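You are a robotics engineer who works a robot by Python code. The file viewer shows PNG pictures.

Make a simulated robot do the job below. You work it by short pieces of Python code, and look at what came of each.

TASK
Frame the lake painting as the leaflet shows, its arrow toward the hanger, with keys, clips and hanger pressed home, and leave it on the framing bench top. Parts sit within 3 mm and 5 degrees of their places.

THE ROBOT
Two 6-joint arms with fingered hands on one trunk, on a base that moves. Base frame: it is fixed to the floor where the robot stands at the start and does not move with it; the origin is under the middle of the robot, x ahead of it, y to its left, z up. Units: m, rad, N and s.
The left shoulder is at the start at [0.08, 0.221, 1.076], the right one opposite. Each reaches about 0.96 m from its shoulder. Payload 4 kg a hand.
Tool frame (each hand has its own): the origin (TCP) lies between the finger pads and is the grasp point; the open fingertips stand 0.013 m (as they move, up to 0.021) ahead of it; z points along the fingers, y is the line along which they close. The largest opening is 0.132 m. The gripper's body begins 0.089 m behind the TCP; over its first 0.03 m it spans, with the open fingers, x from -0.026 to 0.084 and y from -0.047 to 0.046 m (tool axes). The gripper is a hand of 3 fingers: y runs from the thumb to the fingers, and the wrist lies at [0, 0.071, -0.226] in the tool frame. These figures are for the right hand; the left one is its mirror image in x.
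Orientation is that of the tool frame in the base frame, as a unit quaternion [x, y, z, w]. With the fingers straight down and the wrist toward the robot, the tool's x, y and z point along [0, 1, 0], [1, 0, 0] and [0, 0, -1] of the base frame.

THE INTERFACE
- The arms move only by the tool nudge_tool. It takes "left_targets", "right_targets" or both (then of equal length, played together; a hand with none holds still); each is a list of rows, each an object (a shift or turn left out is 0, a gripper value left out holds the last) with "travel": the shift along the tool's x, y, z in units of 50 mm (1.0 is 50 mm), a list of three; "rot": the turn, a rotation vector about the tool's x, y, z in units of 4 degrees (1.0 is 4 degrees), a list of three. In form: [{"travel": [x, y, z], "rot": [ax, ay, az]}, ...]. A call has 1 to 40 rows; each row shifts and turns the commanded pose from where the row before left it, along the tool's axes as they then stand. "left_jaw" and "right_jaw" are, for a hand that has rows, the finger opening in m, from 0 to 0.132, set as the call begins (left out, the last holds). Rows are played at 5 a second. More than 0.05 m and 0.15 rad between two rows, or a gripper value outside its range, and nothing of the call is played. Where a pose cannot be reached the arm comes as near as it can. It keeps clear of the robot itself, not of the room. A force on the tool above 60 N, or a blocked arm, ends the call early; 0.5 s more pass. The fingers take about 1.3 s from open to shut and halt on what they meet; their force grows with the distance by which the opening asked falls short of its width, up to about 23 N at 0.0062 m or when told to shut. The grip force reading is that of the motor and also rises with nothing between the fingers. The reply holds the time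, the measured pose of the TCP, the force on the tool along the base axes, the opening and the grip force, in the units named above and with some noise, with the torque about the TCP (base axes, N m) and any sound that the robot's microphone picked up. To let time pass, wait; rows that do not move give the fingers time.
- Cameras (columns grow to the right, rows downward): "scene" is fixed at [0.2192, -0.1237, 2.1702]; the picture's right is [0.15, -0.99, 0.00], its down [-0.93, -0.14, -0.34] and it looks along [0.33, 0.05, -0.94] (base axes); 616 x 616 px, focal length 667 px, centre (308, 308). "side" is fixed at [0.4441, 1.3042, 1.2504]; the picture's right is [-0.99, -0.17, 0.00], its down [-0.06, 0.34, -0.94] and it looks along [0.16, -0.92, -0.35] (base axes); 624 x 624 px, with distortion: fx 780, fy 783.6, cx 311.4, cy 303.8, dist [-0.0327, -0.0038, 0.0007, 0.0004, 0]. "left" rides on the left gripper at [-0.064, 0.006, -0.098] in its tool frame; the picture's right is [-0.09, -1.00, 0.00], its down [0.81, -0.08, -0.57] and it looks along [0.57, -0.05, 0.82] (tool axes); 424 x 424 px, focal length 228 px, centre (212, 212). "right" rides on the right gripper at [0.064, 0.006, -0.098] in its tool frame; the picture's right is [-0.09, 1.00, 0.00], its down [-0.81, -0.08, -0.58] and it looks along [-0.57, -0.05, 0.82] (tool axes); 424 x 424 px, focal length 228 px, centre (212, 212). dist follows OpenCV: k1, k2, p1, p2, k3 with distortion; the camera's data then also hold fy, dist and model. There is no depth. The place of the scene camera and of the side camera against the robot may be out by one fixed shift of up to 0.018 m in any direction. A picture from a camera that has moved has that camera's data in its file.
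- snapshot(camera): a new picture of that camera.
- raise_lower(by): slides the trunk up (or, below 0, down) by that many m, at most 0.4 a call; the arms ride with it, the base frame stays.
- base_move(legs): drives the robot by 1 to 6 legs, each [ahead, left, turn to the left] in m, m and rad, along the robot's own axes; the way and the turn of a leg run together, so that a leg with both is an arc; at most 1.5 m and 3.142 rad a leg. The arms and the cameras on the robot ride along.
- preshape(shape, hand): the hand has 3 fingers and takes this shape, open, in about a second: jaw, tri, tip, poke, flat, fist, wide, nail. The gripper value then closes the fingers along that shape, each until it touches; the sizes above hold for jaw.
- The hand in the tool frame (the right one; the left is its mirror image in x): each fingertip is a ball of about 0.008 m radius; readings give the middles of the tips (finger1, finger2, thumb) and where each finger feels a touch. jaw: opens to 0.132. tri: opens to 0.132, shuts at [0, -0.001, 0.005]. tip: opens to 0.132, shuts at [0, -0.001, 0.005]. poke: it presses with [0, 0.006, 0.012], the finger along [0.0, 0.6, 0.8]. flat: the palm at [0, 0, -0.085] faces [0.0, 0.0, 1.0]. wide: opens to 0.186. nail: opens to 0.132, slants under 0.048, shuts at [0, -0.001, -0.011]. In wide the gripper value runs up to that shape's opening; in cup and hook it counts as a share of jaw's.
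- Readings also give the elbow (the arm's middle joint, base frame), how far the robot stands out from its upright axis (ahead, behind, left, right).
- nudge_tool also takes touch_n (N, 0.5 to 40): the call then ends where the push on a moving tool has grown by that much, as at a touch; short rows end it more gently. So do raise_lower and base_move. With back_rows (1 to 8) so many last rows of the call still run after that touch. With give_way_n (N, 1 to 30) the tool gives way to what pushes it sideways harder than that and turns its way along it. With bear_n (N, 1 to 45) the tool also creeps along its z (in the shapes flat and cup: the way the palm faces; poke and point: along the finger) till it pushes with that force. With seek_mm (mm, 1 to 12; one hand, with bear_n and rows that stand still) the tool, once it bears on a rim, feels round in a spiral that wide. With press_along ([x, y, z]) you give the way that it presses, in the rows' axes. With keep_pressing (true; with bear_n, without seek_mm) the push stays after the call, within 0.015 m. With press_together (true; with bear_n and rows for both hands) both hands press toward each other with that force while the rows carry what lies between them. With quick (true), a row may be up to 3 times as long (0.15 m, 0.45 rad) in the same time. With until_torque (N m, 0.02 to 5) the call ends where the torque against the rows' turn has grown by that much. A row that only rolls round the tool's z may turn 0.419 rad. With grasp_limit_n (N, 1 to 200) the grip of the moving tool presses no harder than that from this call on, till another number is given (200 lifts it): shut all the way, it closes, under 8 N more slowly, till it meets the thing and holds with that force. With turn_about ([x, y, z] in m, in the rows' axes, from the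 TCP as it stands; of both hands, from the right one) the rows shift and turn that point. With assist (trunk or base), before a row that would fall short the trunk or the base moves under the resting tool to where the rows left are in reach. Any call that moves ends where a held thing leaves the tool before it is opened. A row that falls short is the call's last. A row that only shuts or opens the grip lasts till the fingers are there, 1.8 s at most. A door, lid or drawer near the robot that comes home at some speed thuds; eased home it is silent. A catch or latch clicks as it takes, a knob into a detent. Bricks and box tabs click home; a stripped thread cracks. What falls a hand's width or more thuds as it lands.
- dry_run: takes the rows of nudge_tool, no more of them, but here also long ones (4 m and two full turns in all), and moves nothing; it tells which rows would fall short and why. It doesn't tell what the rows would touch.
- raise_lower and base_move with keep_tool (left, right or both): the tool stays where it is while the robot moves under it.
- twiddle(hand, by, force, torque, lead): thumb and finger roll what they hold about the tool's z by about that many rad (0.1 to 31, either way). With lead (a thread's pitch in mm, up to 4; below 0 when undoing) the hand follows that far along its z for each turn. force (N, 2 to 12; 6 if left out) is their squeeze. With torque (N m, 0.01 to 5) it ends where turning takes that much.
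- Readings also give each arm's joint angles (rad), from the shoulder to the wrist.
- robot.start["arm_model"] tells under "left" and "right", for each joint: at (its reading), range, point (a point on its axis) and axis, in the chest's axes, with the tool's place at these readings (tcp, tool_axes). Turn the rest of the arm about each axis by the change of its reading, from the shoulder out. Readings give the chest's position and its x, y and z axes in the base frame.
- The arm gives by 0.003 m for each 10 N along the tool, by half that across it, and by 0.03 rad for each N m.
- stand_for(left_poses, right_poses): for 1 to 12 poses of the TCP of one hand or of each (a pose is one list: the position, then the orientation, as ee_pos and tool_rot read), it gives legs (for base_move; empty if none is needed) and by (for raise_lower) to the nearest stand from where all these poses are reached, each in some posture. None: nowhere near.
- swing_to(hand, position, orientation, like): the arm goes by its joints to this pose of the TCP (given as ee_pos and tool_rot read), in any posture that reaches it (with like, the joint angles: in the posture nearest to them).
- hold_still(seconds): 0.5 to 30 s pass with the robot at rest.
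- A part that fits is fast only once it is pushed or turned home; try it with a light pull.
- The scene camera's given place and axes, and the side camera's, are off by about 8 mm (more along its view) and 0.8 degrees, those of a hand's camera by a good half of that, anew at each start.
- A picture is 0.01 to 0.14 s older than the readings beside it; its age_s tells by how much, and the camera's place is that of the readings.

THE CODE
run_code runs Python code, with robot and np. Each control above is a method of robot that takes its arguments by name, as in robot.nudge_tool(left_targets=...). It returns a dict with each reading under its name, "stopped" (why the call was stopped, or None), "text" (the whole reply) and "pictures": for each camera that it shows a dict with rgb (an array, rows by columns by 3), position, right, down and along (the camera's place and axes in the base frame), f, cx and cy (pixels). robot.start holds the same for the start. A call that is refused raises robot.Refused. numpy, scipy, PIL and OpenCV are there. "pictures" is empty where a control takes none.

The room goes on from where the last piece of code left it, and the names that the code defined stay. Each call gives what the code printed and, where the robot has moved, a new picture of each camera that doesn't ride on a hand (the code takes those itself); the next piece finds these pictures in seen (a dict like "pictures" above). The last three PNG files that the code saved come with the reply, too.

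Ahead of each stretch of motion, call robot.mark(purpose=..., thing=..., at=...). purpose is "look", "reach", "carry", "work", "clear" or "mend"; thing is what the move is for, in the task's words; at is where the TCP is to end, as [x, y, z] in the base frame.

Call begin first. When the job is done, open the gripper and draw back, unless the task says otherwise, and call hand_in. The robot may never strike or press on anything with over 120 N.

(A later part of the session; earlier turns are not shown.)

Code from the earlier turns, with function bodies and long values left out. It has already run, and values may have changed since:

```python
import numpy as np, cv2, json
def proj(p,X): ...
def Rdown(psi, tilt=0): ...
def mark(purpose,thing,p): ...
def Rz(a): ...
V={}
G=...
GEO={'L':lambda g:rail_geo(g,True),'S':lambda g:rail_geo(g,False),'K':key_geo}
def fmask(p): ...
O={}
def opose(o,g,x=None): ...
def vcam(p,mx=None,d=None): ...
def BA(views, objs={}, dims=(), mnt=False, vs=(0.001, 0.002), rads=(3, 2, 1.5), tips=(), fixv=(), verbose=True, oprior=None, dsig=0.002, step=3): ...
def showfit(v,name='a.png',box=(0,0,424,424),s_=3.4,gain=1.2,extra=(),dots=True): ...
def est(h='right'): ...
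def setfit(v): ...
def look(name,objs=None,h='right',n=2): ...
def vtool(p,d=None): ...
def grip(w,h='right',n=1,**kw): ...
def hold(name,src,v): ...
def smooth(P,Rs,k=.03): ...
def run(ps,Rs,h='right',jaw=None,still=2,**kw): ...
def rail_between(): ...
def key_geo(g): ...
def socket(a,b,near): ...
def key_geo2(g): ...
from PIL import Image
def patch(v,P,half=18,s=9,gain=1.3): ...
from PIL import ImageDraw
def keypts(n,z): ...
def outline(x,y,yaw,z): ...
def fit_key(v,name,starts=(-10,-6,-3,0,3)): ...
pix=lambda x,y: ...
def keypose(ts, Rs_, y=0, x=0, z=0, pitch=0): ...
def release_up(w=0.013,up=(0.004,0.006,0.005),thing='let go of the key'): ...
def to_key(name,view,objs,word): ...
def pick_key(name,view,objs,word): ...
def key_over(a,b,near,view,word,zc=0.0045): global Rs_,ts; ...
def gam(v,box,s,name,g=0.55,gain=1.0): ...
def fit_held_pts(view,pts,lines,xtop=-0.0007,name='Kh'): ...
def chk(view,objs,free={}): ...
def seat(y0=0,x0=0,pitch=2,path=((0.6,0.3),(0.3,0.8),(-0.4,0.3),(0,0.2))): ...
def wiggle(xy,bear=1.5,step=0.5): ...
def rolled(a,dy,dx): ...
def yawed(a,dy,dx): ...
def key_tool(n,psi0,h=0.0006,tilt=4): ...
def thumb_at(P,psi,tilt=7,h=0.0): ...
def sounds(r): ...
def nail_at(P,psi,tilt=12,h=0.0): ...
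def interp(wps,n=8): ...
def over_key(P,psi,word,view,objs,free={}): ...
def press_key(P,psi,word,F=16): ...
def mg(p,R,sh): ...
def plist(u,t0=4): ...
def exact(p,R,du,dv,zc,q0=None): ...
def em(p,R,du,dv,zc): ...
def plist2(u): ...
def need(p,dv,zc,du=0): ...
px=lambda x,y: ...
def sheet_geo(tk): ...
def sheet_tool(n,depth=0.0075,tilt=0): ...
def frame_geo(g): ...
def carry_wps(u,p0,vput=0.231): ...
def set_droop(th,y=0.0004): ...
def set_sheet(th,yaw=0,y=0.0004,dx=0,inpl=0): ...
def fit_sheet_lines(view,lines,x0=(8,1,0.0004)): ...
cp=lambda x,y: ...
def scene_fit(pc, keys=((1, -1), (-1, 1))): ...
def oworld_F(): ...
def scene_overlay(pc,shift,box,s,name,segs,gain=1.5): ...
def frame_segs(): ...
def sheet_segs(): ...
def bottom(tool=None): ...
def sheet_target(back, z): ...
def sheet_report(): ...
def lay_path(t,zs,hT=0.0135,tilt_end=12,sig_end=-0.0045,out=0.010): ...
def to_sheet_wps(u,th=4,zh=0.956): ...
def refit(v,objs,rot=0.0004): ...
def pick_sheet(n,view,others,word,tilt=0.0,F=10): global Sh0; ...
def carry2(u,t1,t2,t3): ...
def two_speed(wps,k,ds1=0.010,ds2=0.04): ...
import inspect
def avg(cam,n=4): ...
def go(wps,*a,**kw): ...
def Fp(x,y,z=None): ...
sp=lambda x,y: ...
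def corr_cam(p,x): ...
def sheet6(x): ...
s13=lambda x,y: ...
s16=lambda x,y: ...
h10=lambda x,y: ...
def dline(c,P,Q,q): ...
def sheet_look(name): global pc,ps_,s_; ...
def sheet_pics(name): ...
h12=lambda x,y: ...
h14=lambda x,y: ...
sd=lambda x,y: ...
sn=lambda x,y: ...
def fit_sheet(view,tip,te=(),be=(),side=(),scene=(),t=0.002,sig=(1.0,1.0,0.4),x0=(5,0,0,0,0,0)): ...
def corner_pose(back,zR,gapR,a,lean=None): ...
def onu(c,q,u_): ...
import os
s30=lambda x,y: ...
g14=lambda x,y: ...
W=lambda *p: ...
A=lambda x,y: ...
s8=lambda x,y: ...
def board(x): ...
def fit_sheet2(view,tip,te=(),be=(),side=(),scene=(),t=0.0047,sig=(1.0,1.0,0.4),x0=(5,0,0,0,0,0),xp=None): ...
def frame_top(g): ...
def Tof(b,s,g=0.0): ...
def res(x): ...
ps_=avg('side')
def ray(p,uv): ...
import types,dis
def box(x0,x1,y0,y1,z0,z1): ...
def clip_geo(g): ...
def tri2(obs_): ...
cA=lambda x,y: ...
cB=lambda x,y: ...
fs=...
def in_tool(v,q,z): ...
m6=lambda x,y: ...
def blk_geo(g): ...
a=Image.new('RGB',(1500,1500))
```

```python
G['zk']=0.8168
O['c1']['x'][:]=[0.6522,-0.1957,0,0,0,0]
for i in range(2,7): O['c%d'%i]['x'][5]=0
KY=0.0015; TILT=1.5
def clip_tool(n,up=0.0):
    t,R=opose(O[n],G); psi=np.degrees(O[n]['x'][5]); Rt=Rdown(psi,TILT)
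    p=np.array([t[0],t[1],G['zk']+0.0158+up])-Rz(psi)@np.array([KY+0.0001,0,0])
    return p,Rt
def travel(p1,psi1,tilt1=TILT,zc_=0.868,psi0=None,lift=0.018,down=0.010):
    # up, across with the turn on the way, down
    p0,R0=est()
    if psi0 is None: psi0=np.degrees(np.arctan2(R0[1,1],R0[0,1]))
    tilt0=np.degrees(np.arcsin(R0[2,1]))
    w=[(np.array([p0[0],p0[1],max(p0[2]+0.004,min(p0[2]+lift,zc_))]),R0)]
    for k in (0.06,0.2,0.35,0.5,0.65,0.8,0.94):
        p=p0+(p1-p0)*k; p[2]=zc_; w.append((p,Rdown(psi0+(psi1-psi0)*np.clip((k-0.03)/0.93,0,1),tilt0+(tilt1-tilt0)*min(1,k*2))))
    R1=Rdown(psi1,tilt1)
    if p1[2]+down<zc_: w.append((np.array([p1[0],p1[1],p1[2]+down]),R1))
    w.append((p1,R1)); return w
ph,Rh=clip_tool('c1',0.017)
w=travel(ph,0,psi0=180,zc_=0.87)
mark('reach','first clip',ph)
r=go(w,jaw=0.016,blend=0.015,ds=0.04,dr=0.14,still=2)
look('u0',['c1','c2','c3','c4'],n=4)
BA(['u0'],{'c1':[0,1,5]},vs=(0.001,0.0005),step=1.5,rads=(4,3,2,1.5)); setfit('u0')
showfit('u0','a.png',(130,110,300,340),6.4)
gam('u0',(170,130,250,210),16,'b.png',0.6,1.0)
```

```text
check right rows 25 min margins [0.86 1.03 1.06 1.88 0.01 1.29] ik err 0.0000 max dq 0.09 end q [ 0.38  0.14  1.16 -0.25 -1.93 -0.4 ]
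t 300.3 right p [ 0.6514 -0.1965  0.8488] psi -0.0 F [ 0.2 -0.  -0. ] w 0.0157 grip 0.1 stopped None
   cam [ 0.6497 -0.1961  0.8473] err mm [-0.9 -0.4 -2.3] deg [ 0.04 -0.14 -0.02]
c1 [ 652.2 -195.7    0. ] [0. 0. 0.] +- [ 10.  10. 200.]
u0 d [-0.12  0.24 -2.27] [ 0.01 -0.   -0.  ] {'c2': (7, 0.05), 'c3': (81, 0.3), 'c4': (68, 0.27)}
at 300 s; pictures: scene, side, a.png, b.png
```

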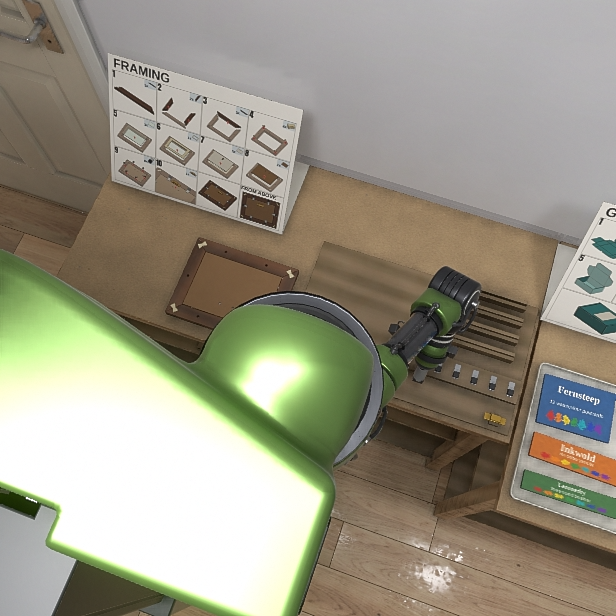

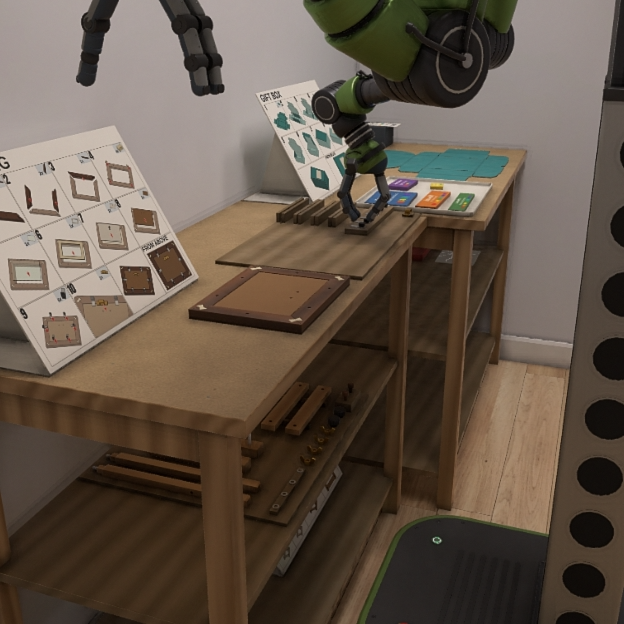

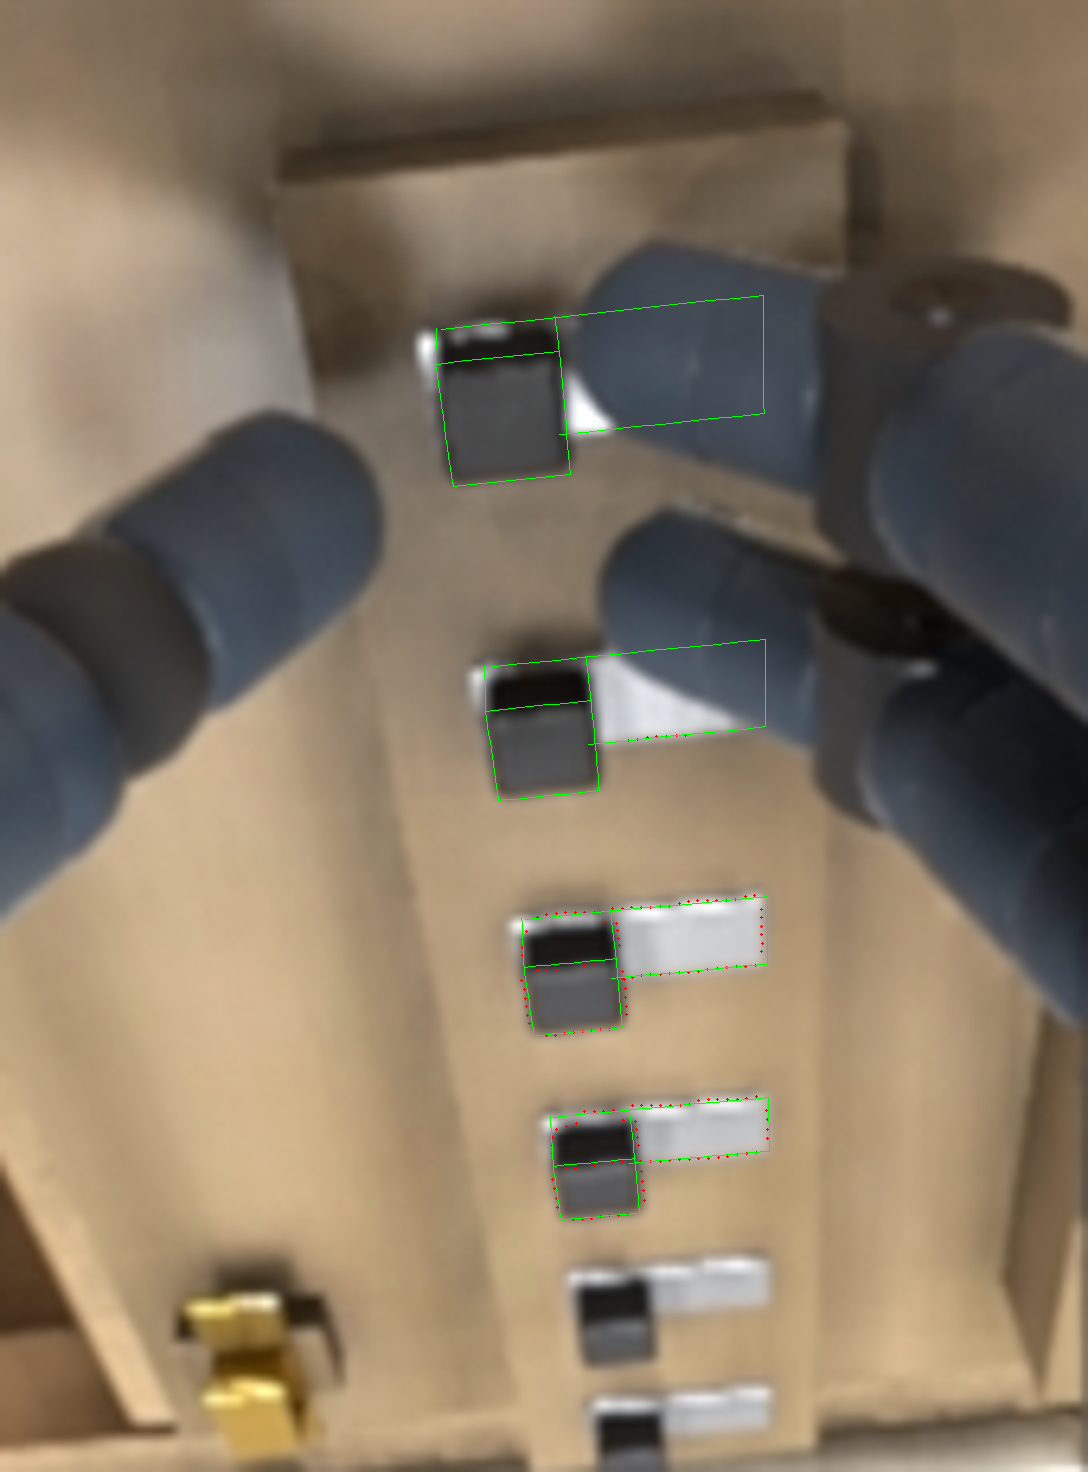

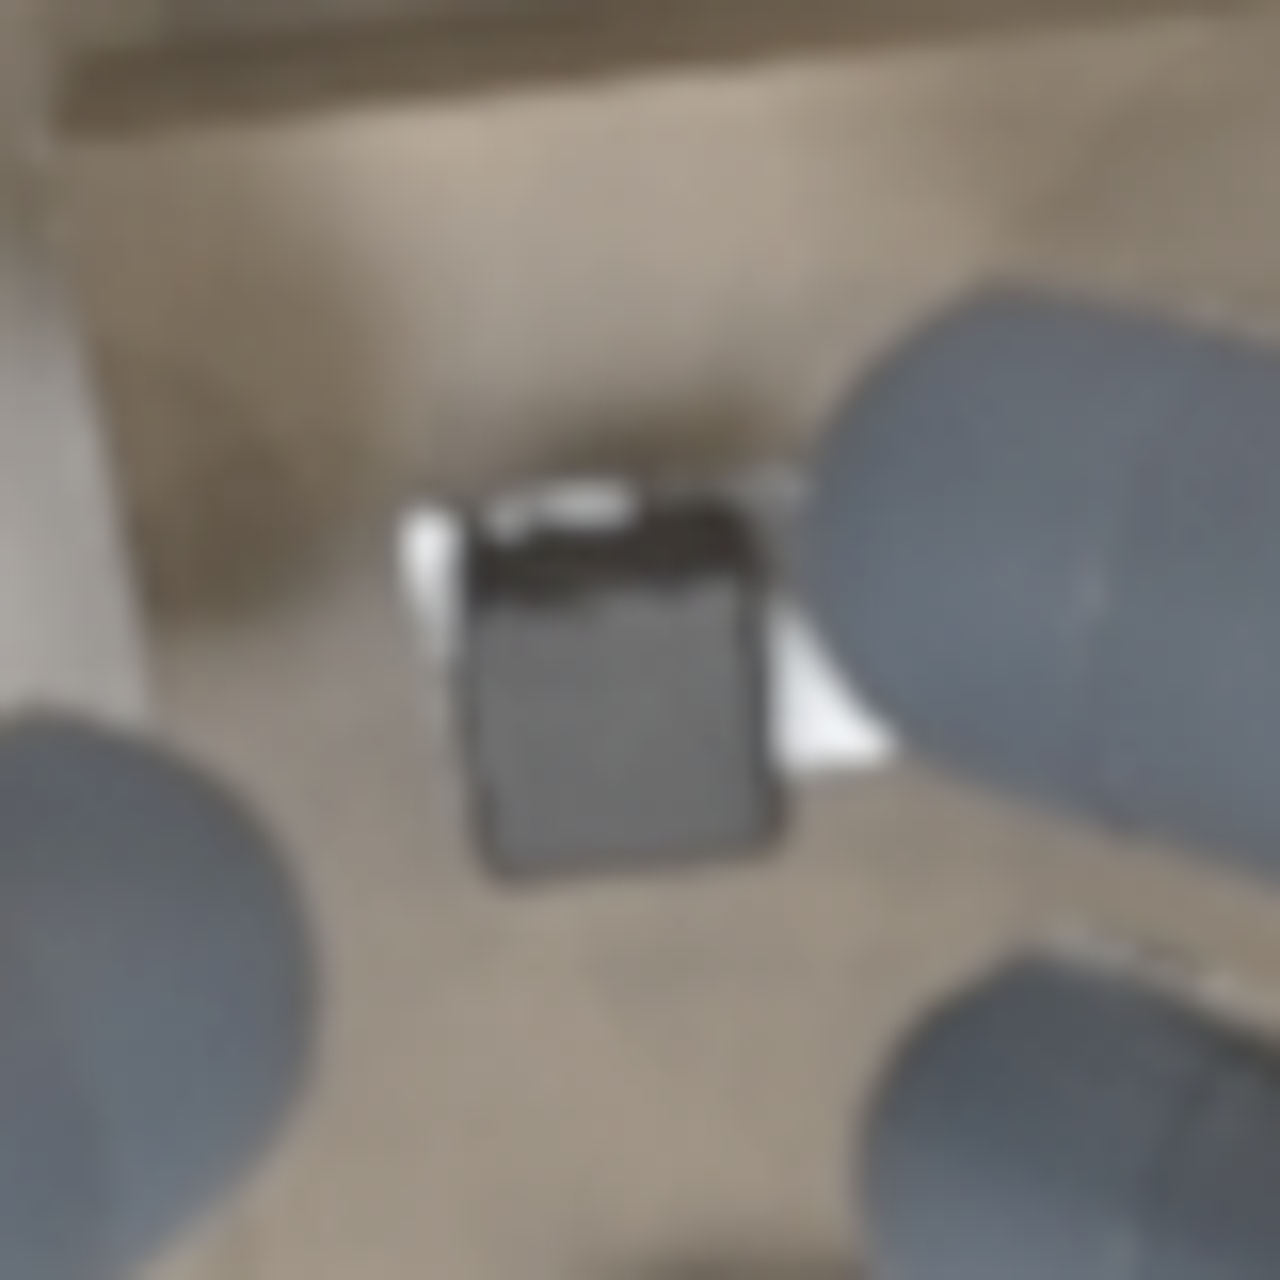

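```python
fmask_old=fmask
def fmask(p):
    if p.get('shape')!='jaw' or not p.get('tight'): return fmask_old(p)
    if 'tm' in p: return p['tm']
    c=vcam(p); tp,tR=vtool(p); im=Image.new('L',(424,424),0); d=ImageDraw.Draw(im)
    tips=p.get('tipfit',p['tips'])
    for i,t in enumerate(tips):
        sg=1 if i<2 else -1; ang=np.radians(42 if i<2 else 30); r=(0.0082 if i<2 else 0.009)
        ax=np.array([0,sg*np.sin(ang),-np.cos(ang)]); pts=[(np.array(t)+ax*s,r+max(0,s-0.012)*0.22) for s in np.linspace(0,0.05,26)]
        pts+=[(np.array(t)+np.array([0,sg*0.002,0.006]),0.0058)]
        for P,rr in pts:
            X=tp+tR@P; q=proj(c,X); zz=(X-c['position'])@c['along']; k=np.linalg.norm(X-c['position'])/zz; rp=c['f']*rr/zz*k+2.2
            d.ellipse([q[0]-rp,q[1]-rp,q[0]+rp,q[1]+rp],fill=255)
    m=np.asarray(im)>0; o=fmask_old(p).copy(); o[120:260,150:262]=m[120:260,150:262]
    p['tm']=o; return o
def clip_geo(g):
    # origin: knob centre, at the plate's top; x along the tongue
    v1,t1,b1,r1,f1=box(-g['ca'],g['ca'],-g['cb'],g['cb'],0,g['ch'])
    v2,t2,b2,r2,f2=box(-g['cr'],g['cl'],-g['cw'],g['cw'],-g['ct'],0)
    E=t1+r1+b1+[(i+8,j+8) for i,j in [(1,2),(3,0)]+b2]
    return np.vstack([v1,v2]),E,f1+[[i+8 for i in f] for f in f2]
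GEO['C']=clip_geo; G.update(ct=0.002,cr=0.007,cb=0.0059,cw=0.006,zc=0.8215,ch=0.007)
V['u0']['tight']=True; V['u0']['objs']=['c1','c2','c3','c4','c5','blk']; V['u0']['d']=np.zeros(6)
O['blk']['x'][:2]=[0.659,-0.2905]; G.update(bx=0.0255,by=0.112)
for k in ('p0','p1','b0','b1'): V[k]['objs']=[n for n in V[k]['objs'] if n!='blk']+['blk']
BA(['u0','p0','p1','b0','b1'],{**{'c%d'%i:[0,1] for i in range(1,7)},'blk':[0,1]},dims=('ca','cb','ch','cr','cl','cw','ct','zc','zk','bx'),vs=(0.0008,0.0005),step=1.5,rads=(3,2,1.5,1.2),dsig=0.001)
showfit('u0','a.png',(150,110,280,290),8)
m=fmask(V['u0']); im=np.asarray(V['u0']['rgb']).copy().astype(np.uint8); im[m,0]=np.clip(im[m,0].astype(int)+70,0,255); Image.fromarray(im).crop((130,110,300,280)).resize((850,850),Image.NEAREST).save('b.png')
```

```text
{'ca': '5.70+-0.04', 'cb': '5.79+-0.05', 'ch': '7.25+-0.19', 'cr': '6.25+-0.23', 'cl': '23.47+-0.17', 'cw': '5.90+-0.11', 'ct': '1.11+-0.24', 'zc': '821.59+-0.24', 'zk': '818.17+-0.11', 'bx': '24.82+-0.04'}
c1 [ 652.5  -196.08    0.  ] [0. 0. 0.] +- [0.14 0.36]
c2 [ 652.62 -233.97    0.  ] [0. 0. 0.] +- [0.11 0.33]
c3 [ 652.75 -271.82    0.  ] [0. 0. 0.] +- [0.13 0.33]
c4 [ 652.98 -309.68    0.  ] [0. 0. 0.] +- [0.14 0.34]
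c5 [ 653.08 -347.62    0.  ] [0. 0. 0.] +- [0.18 0.35]
c6 [ 653.24 -385.62    0.  ] [0. 0. 0.] +- [0.24 0.38]
blk [ 659.61 -288.44    0.  ] [0. 0. 0.] +- [0.09 0.37]
u0 d [ 0.21 -0.04 -1.75] [ 0.   -0.   -0.06] {'c1': (34, 0.31), 'c2': (41, 0.23), 'c3': (51, 0.18), 'c4': (44, 0.14), 'c5': (37, 0.13), 'blk': (293, 0.14)}
p0 d [ 0.12 -1.44 -0.88] [-0.01 -0.04 -0.05] {'pt': (298, 0.26), 'bk': (100, 0.17), 'c2': (30, 0.24), 'c3': (31, 0.09), 'c4': (30, 0.17), 'c5': (10, 0.14), 'blk': (123, 0.22)}
p1 d [-0.08 -0.05 -0.14] [-0.02  0.   -0.06] {'c2': (51, 0.32), 'c3': (34, 0.12), 'c4': (31, 0.19), 'c5': (10, 0.18), 'blk': (163, 0.28)}
b0 d [ 0.7  -0.37 -0.58] [-0.01 -0.08 -0.06] {'bk': (321, 0.45), 'c5': (36, 0.16), 'c6': (34, 0.21), 'blk': (108, 0.15)}
b1 d [ 0.91  0.39 -0.77] [-0.01 -0.01 -0.02] {'c5': (40, 0.12), 'c6': (30, 0.16), 'blk': (110, 0.18)}
at 300 s; pictures: a.png, b.png
```

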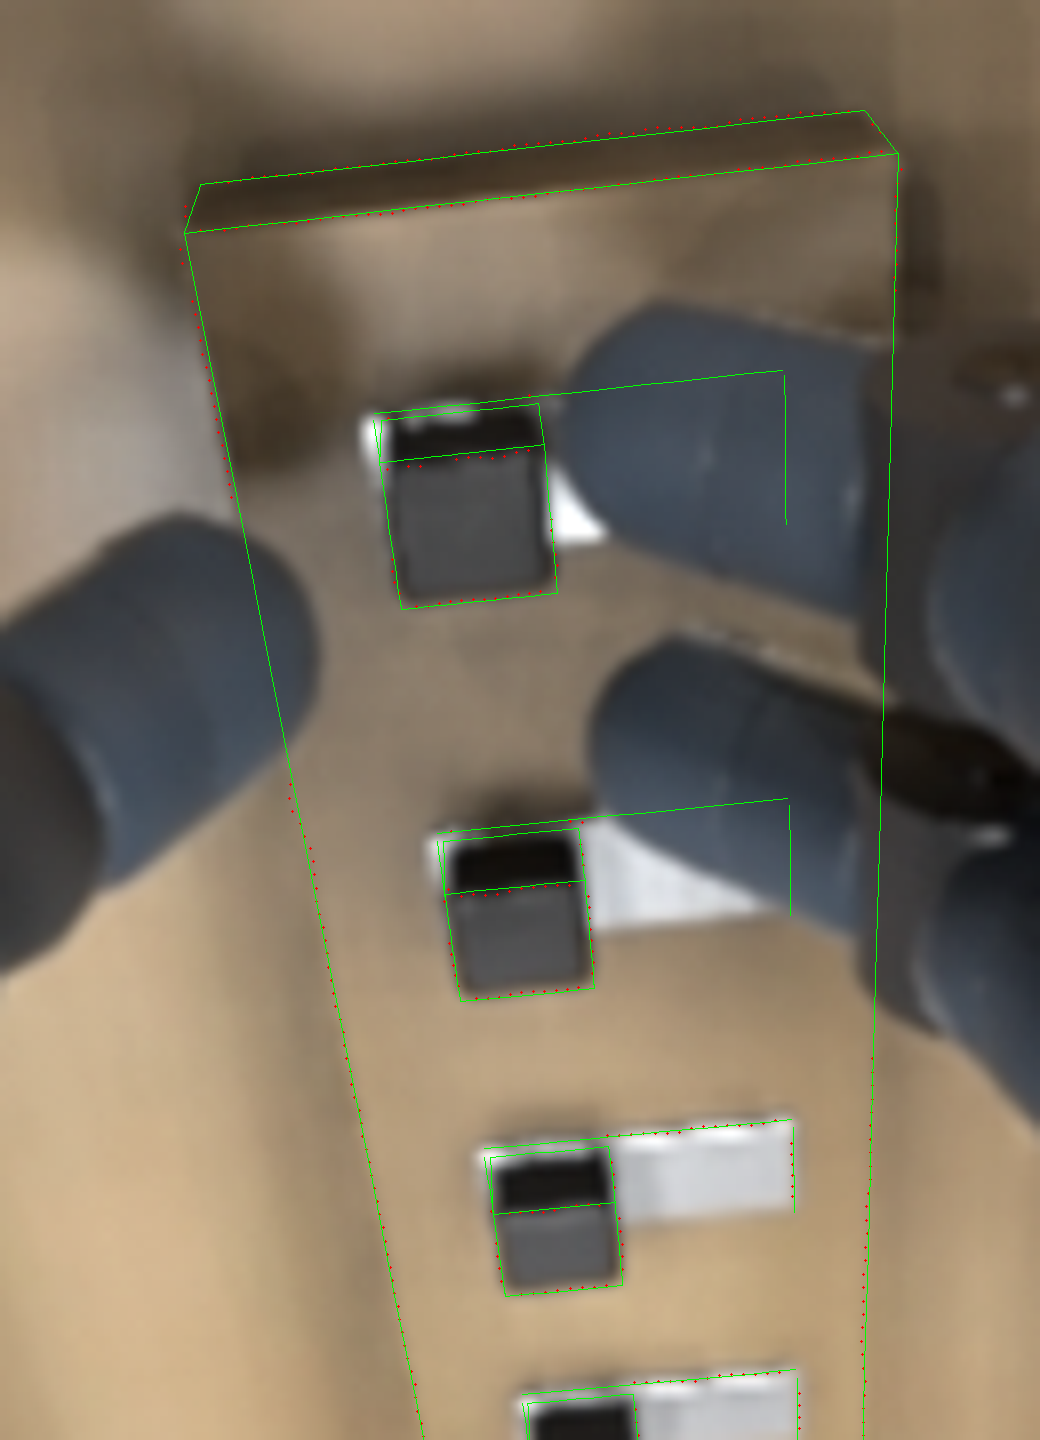

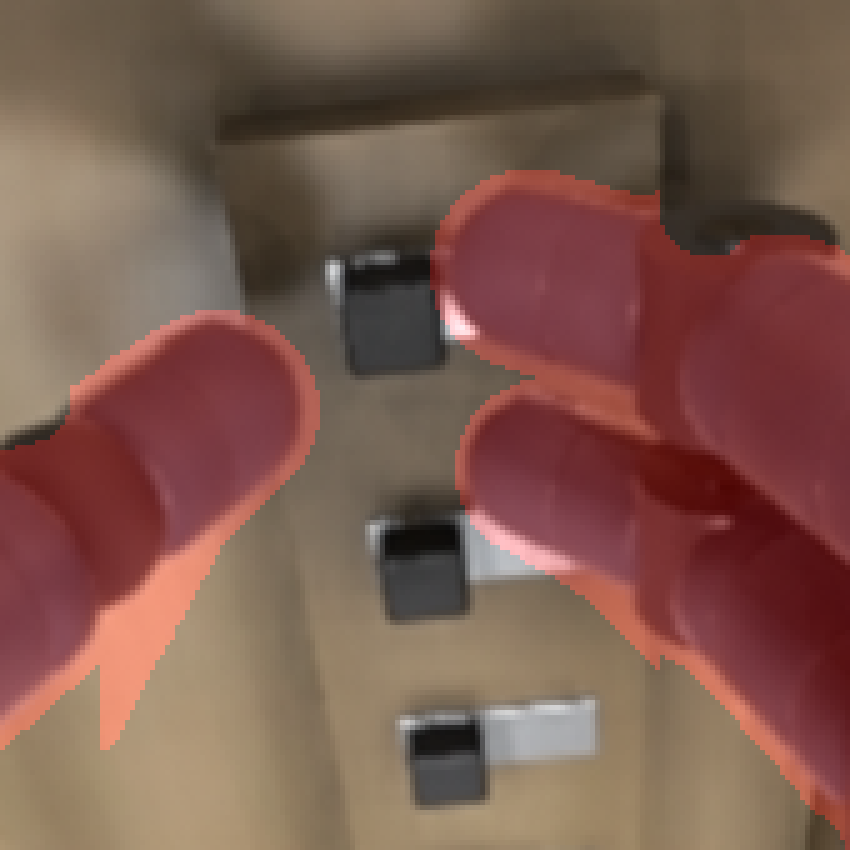

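```python
setfit('u0'); G['cr']=0.007
pk,Rk=clip_tool('c1',-0.0006)
print(est()[0],pk)
mark('reach','first clip',pk)
r=go([(pk+np.array([0,0,0.006]),Rk),(pk,Rk)],ds=0.004,blend=0.002,touch_n=2,still=1)
grip(0,n=4,grasp_limit_n=5)
look('u1',['c1','c2','c3','c4','c5','blk'],n=4); V['u1']['tight']=True
V['u1']['objs']=['c3','c4','c5','blk']; BA(['u1'],{},vs=(0.001,0.0005),step=1.5,rads=(3,2,1.5)); setfit('u1')
V['u1']['objs']=['c1','c2','c3','c4','c5','blk']
print(est()[0]); hold('Ch','c1','u1'); print(np.round(O['Ch']['x'][:3]*1000,2))
showfit('u1','a.png',(160,120,270,250),11)
gam('u1',(175,140,245,210),18,'b.png',0.55,1.0)
```

```text
[ 0.6507 -0.196   0.8471] [ 0.6509 -0.1961  0.8334]
check right rows 6 min margins [1.48 1.28 1.06 2.61 0.09 2.61] ik err 0.0000 max dq 0.02 end q [ 0.38  0.15  1.1  -0.25 -1.87 -0.38]
t 301.9 right p [ 0.6508 -0.195   0.8341] psi -0.0 F [-0.5 -0.7 -0.3] w 0.0157 grip 0.0 stopped None
   cam [ 0.6503 -0.1955  0.8339] err mm [-0.6  0.6  0.6] deg [ 0.03 -0.31  0.01]
t 303.2 right p [ 0.6501 -0.196   0.8353] psi -0.0 F [-0.5 -0.   1.1] w 0.0075 grip 4.5 stopped None
    {'right_touch': [[0.0062, 0.006, 0.0062], [-0.0061, 0.0065, 0.0062], [0.0024, -0.0151, 0.0141]]}
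   tips [[0.0122, 0.0086, 0.0053], [-0.0114, 0.0091, 0.0046], [0.0006, -0.0145, 0.0038]]
u1 d [-0.14  0.18 -0.45] [-0.02 -0.   -0.05] {'c3': (58, 0.15), 'c4': (47, 0.12), 'c5': (42, 0.1), 'blk': (305, 0.14)}
[ 0.6499 -0.1956  0.8335]
[-0.51  2.23 11.98]
at 303 s; pictures: scene, side, a.png, b.png
```

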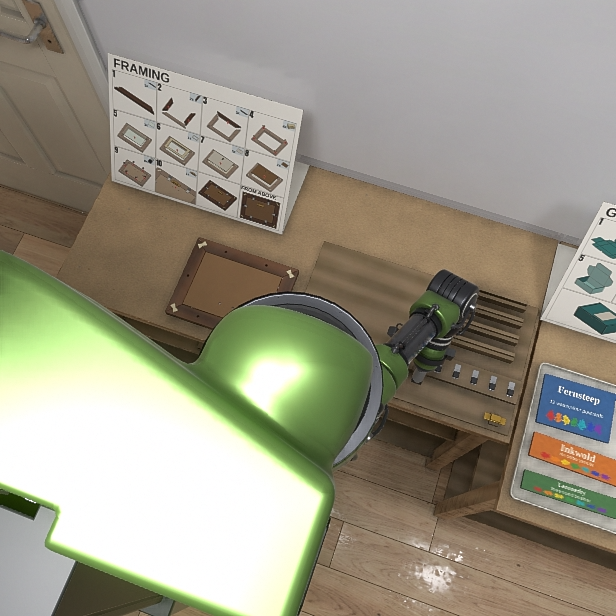

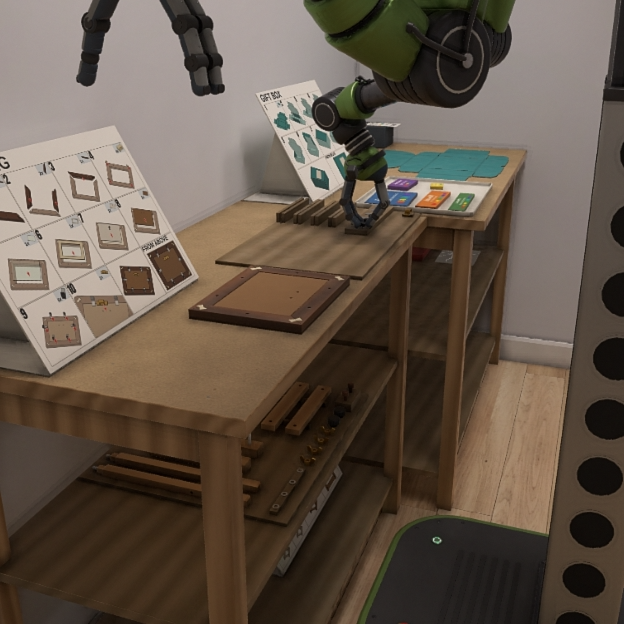

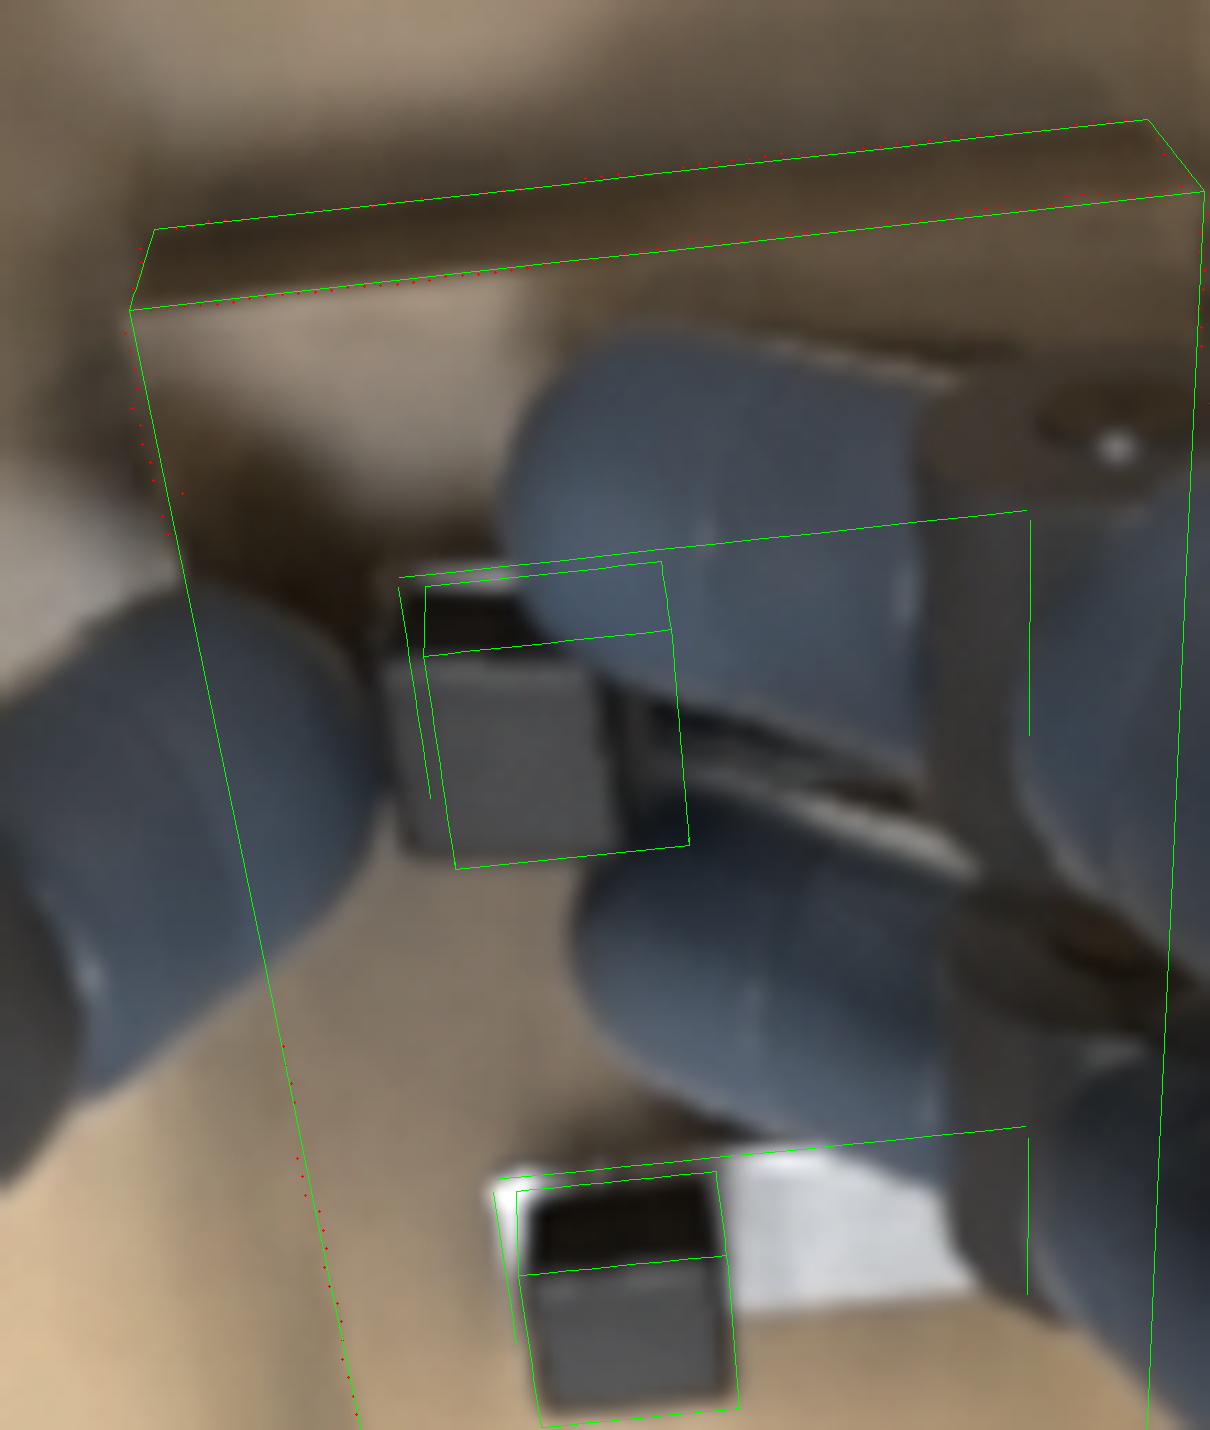

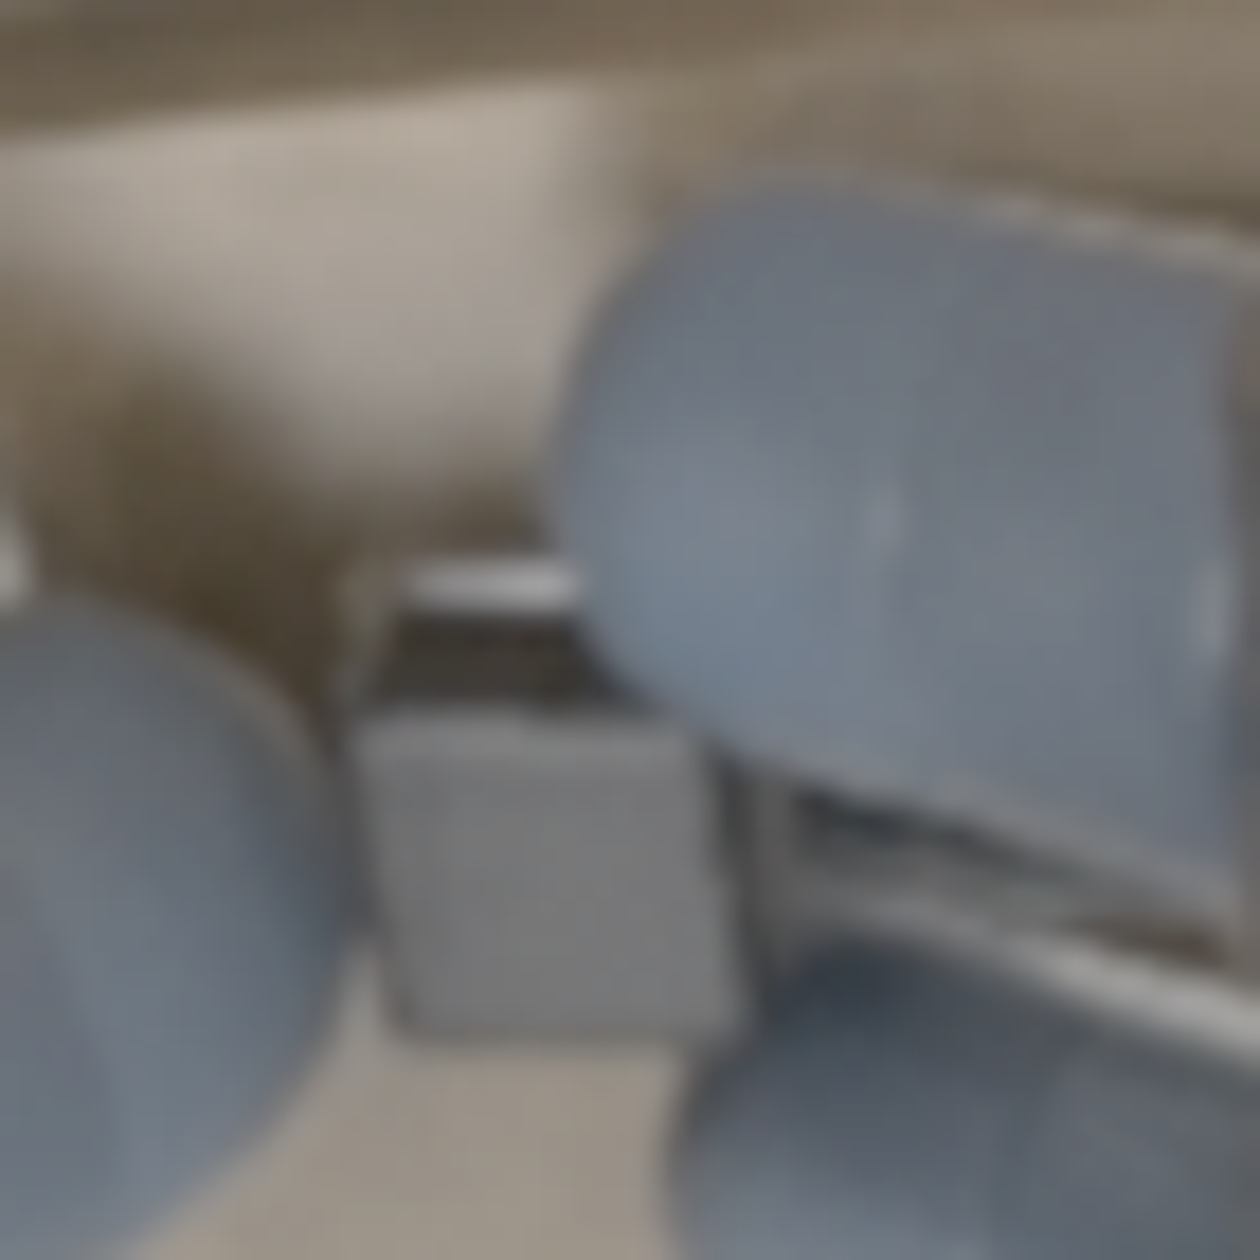

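```python
for z in (0.0145,0.0155): print(z,in_tool('b0',m6(515,103),z),in_tool('b0',m6(120,265),z),V['b0']['tips']*1000)
TILT=-1.5
def clip_tool(n,up=0.0):
    t,R=opose(O[n],G); psi=np.degrees(O[n]['x'][5]); Rt=Rdown(psi,TILT)
    p=np.array([t[0],t[1],G['zk']+0.0158+up])-Rz(psi)@np.array([KY,0,0])
    return p,Rt
pk,Rk=clip_tool('c1',0.0016)
mark('mend','first clip',pk)
r=go([(pk,Rk)],n=2,ease=False,jaw=0.015,still=1)
pk2,_=clip_tool('c1',-0.0015)
r=go([(pk2,Rk)],ds=0.0011,ease=False,touch_n=1.5)
look('u2',['c3','c4','c5','blk'],n=4); V['u2']['tight']=True
BA(['u2'],{},vs=(0.001,0.0005),step=1.5,rads=(3,2,1.5)); setfit('u2')
V['u2']['objs']=['c1','c2','c3','c4','c5','blk']; print(est()[0])
showfit('u2','a.png',(160,120,270,250),11)
```

```text
0.0145 [16.8 16.6 14.5] [  5.4 -19.6  14.5] [[ 12.3  15.9   5.2]
 [-12.1  17.    4.3]
 [  0.5 -18.    4.5]]
0.0155 [16.4 16.7 15.5] [  5.  -19.8  15.5] [[ 12.3  15.9   5.2]
 [-12.1  17.    4.3]
 [  0.5 -18.    4.5]]
check right rows 2 min margins [1.48 1.3  1.   2.6  0.1  2.62] ik err 0.0000 max dq 0.03 end q [ 0.37  0.19  1.04 -0.26 -1.91 -0.37]
t 304.3 right p [ 0.6513 -0.1956  0.8358] psi 0.0 F [-0.5  0.  -0.1] w 0.015 grip 0.0 stopped None
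   cam [ 0.6506 -0.1955  0.835 ] err mm [-0.4  0.6 -0.5] deg [0.05 0.07 0.01]
check right rows 3 min margins [1.49 1.34 0.99 2.6  0.1  2.63] ik err 0.0000 max dq 0.01 end q [ 0.37  0.19  1.02 -0.26 -1.9  -0.37]
t 305.6 right p [ 0.6526 -0.1961  0.835 ] psi 0.0 F [0.4 0.6 1.6] w 0.0152 grip 0.1 stopped stopped in row 3 (right hand): the force on the tool changed by as much as was asked; the commanded pose now lies on the row's line, as far along as the tool got
    {'right_touch': [None, [-0.0114, 0.0139, 0.0134], None], 'stopped in row 3 (right hand)': "the force on the tool changed by as much as was asked; the commanded pose now lies on the row's line, as far along as the tool got"}
   cam [ 0.6509 -0.1958  0.8339] err mm [-0.1  0.3  1.5] deg [0.15 0.05 0.  ]
u2 d [ 0.77 -0.09 -0.6 ] [-0.03 -0.01 -0.07] {'c3': (53, 0.19), 'c4': (39, 0.16), 'c5': (37, 0.13), 'blk': (297, 0.18)}
[ 0.6522 -0.1959  0.8337]
at 306 s; pictures: scene, side, a.png
```

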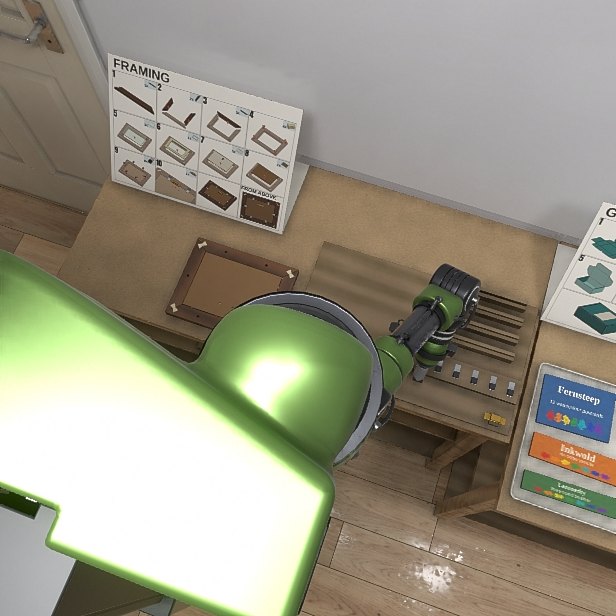

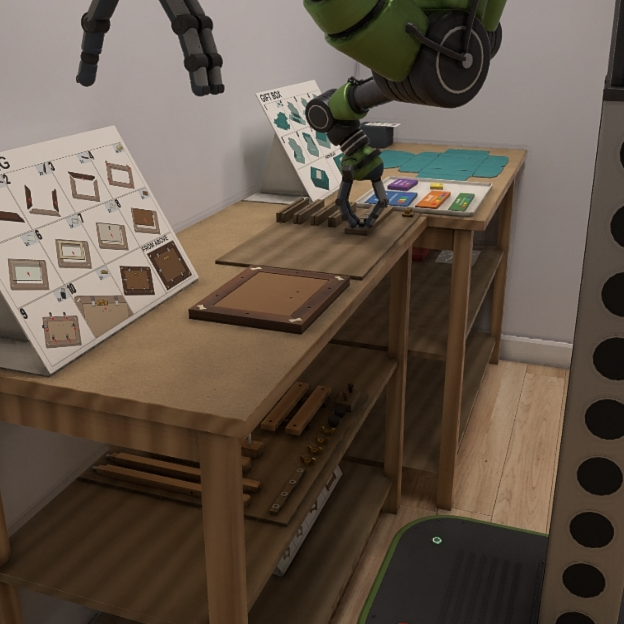

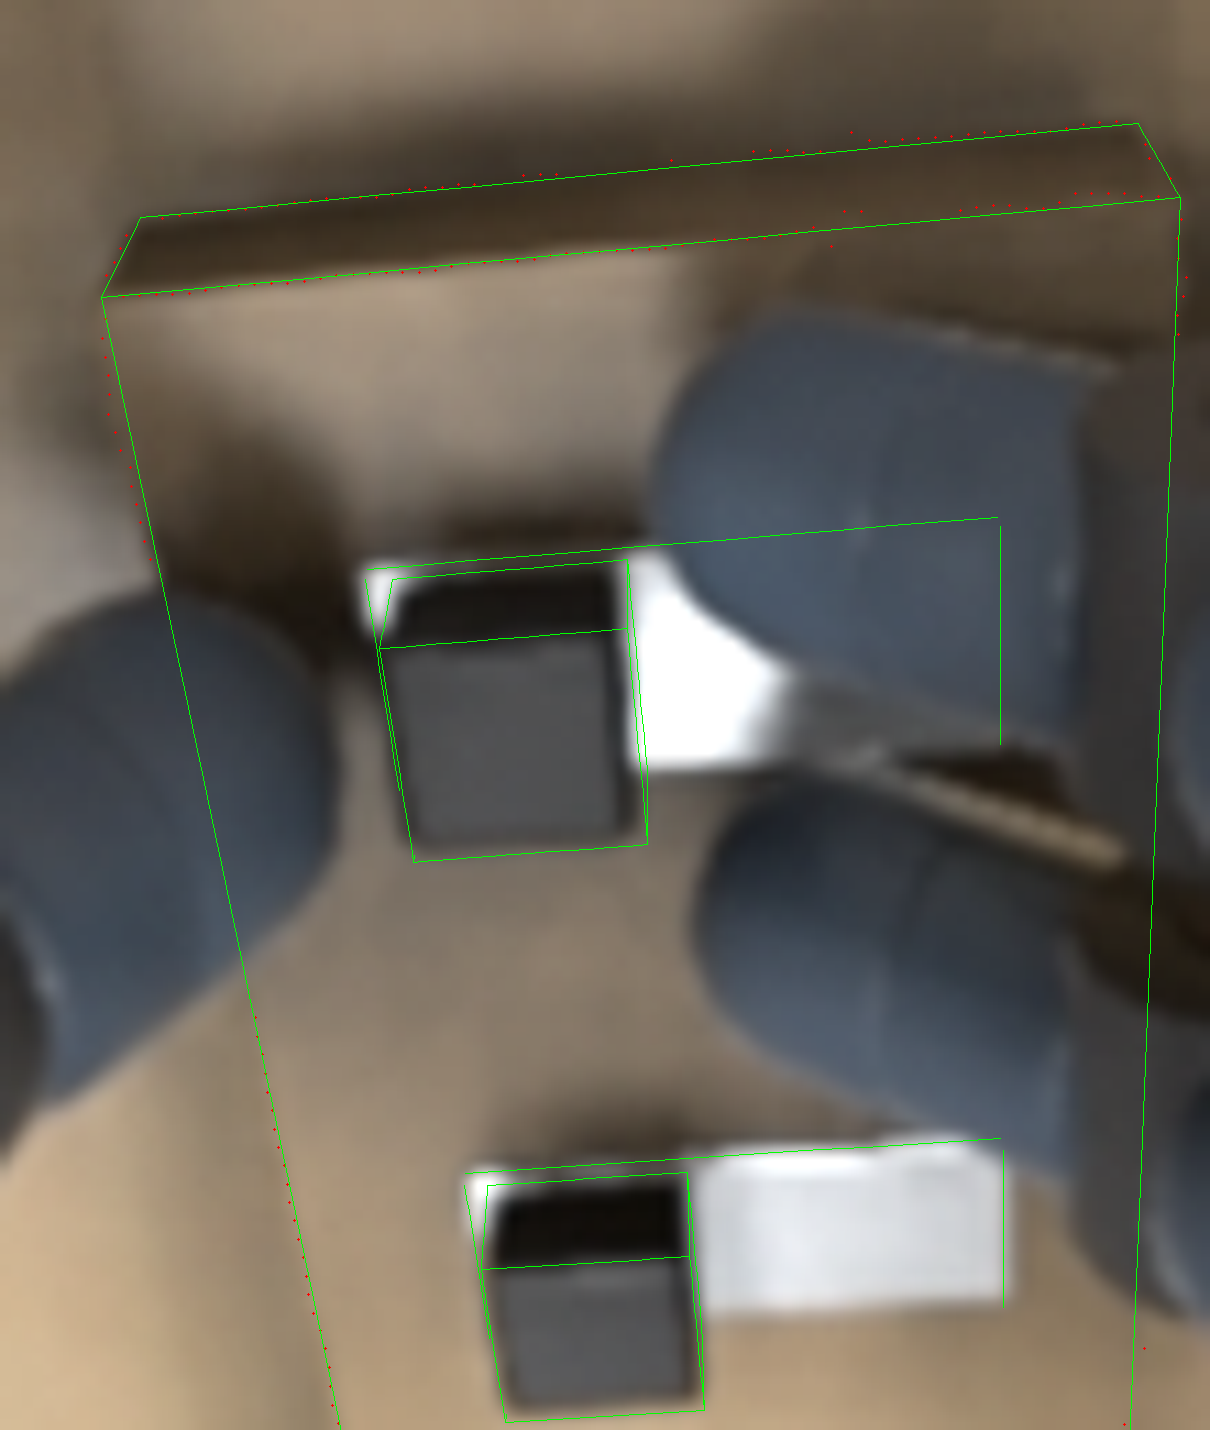

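```python
p0,R0=est()
mark('mend','first clip',p0+np.array([-0.0012,0,0.0004]))
r=go([(p0+np.array([-0.0012,0,0.0004]),R0)],n=1,ease=False)
grip(0,n=4,grasp_limit_n=5)
def clip_view(name,others):
    look(name,others,n=4); V[name]['tight']=True
    BA([name],{},vs=(0.001,0.0005),step=1.5,rads=(3,2,1.5)); setfit(name); print(est()[0])
clip_view('u3',['c3','c4','c5','blk'])
V['u3']['objs']=['c1','c2','c3','c4','c5','blk']
hold('Ch','c1','u3'); print(np.round(O['Ch']['x'][:3]*1000,2))
showfit('u3','a.png',(160,120,270,250),11)
gam('u3',(175,140,245,210),18,'b.png',0.55,1.0)
```

```text
check right rows 1 min margins [1.49 1.34 0.99 2.6  0.11 2.63] ik err 0.0000 max dq 0.02 end q [ 0.37  0.19  1.03 -0.26 -1.9  -0.37]
t 306.1 right p [ 0.6515 -0.1953  0.8344] psi 0.0 F [-0.4  0.1 -0.1] w 0.0152 grip 0.0 stopped None
   cam [ 0.6498 -0.1955  0.8339] err mm [-1.2  0.4 -0.2] deg [ 0.01 -0.02  0.14]
t 307.2 right p [ 0.6515 -0.1954  0.8345] psi 0.0 F [-0.2  0.   0.2] w 0.0051 grip 4.8 stopped None
    {'right_touch': [[0.0064, 0.0079, 0.0051], [-0.0056, 0.0077, 0.0049], [-0.0001, -0.0044, 0.006]]}
   tips [[0.0128, 0.0106, 0.005], [-0.0118, 0.0104, 0.0051], [-0.0003, -0.0109, 0.0044]]
u3 d [ 0.54 -0.8  -0.04] [-0.02 -0.01 -0.07] {'c3': (53, 0.19), 'c4': (39, 0.15), 'c5': (37, 0.15), 'blk': (301, 0.17)}
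[ 0.6511 -0.1965  0.834 ]
[ 0.37  1.71 12.41]
at 307 s; pictures: scene, side, a.png, b.png
```

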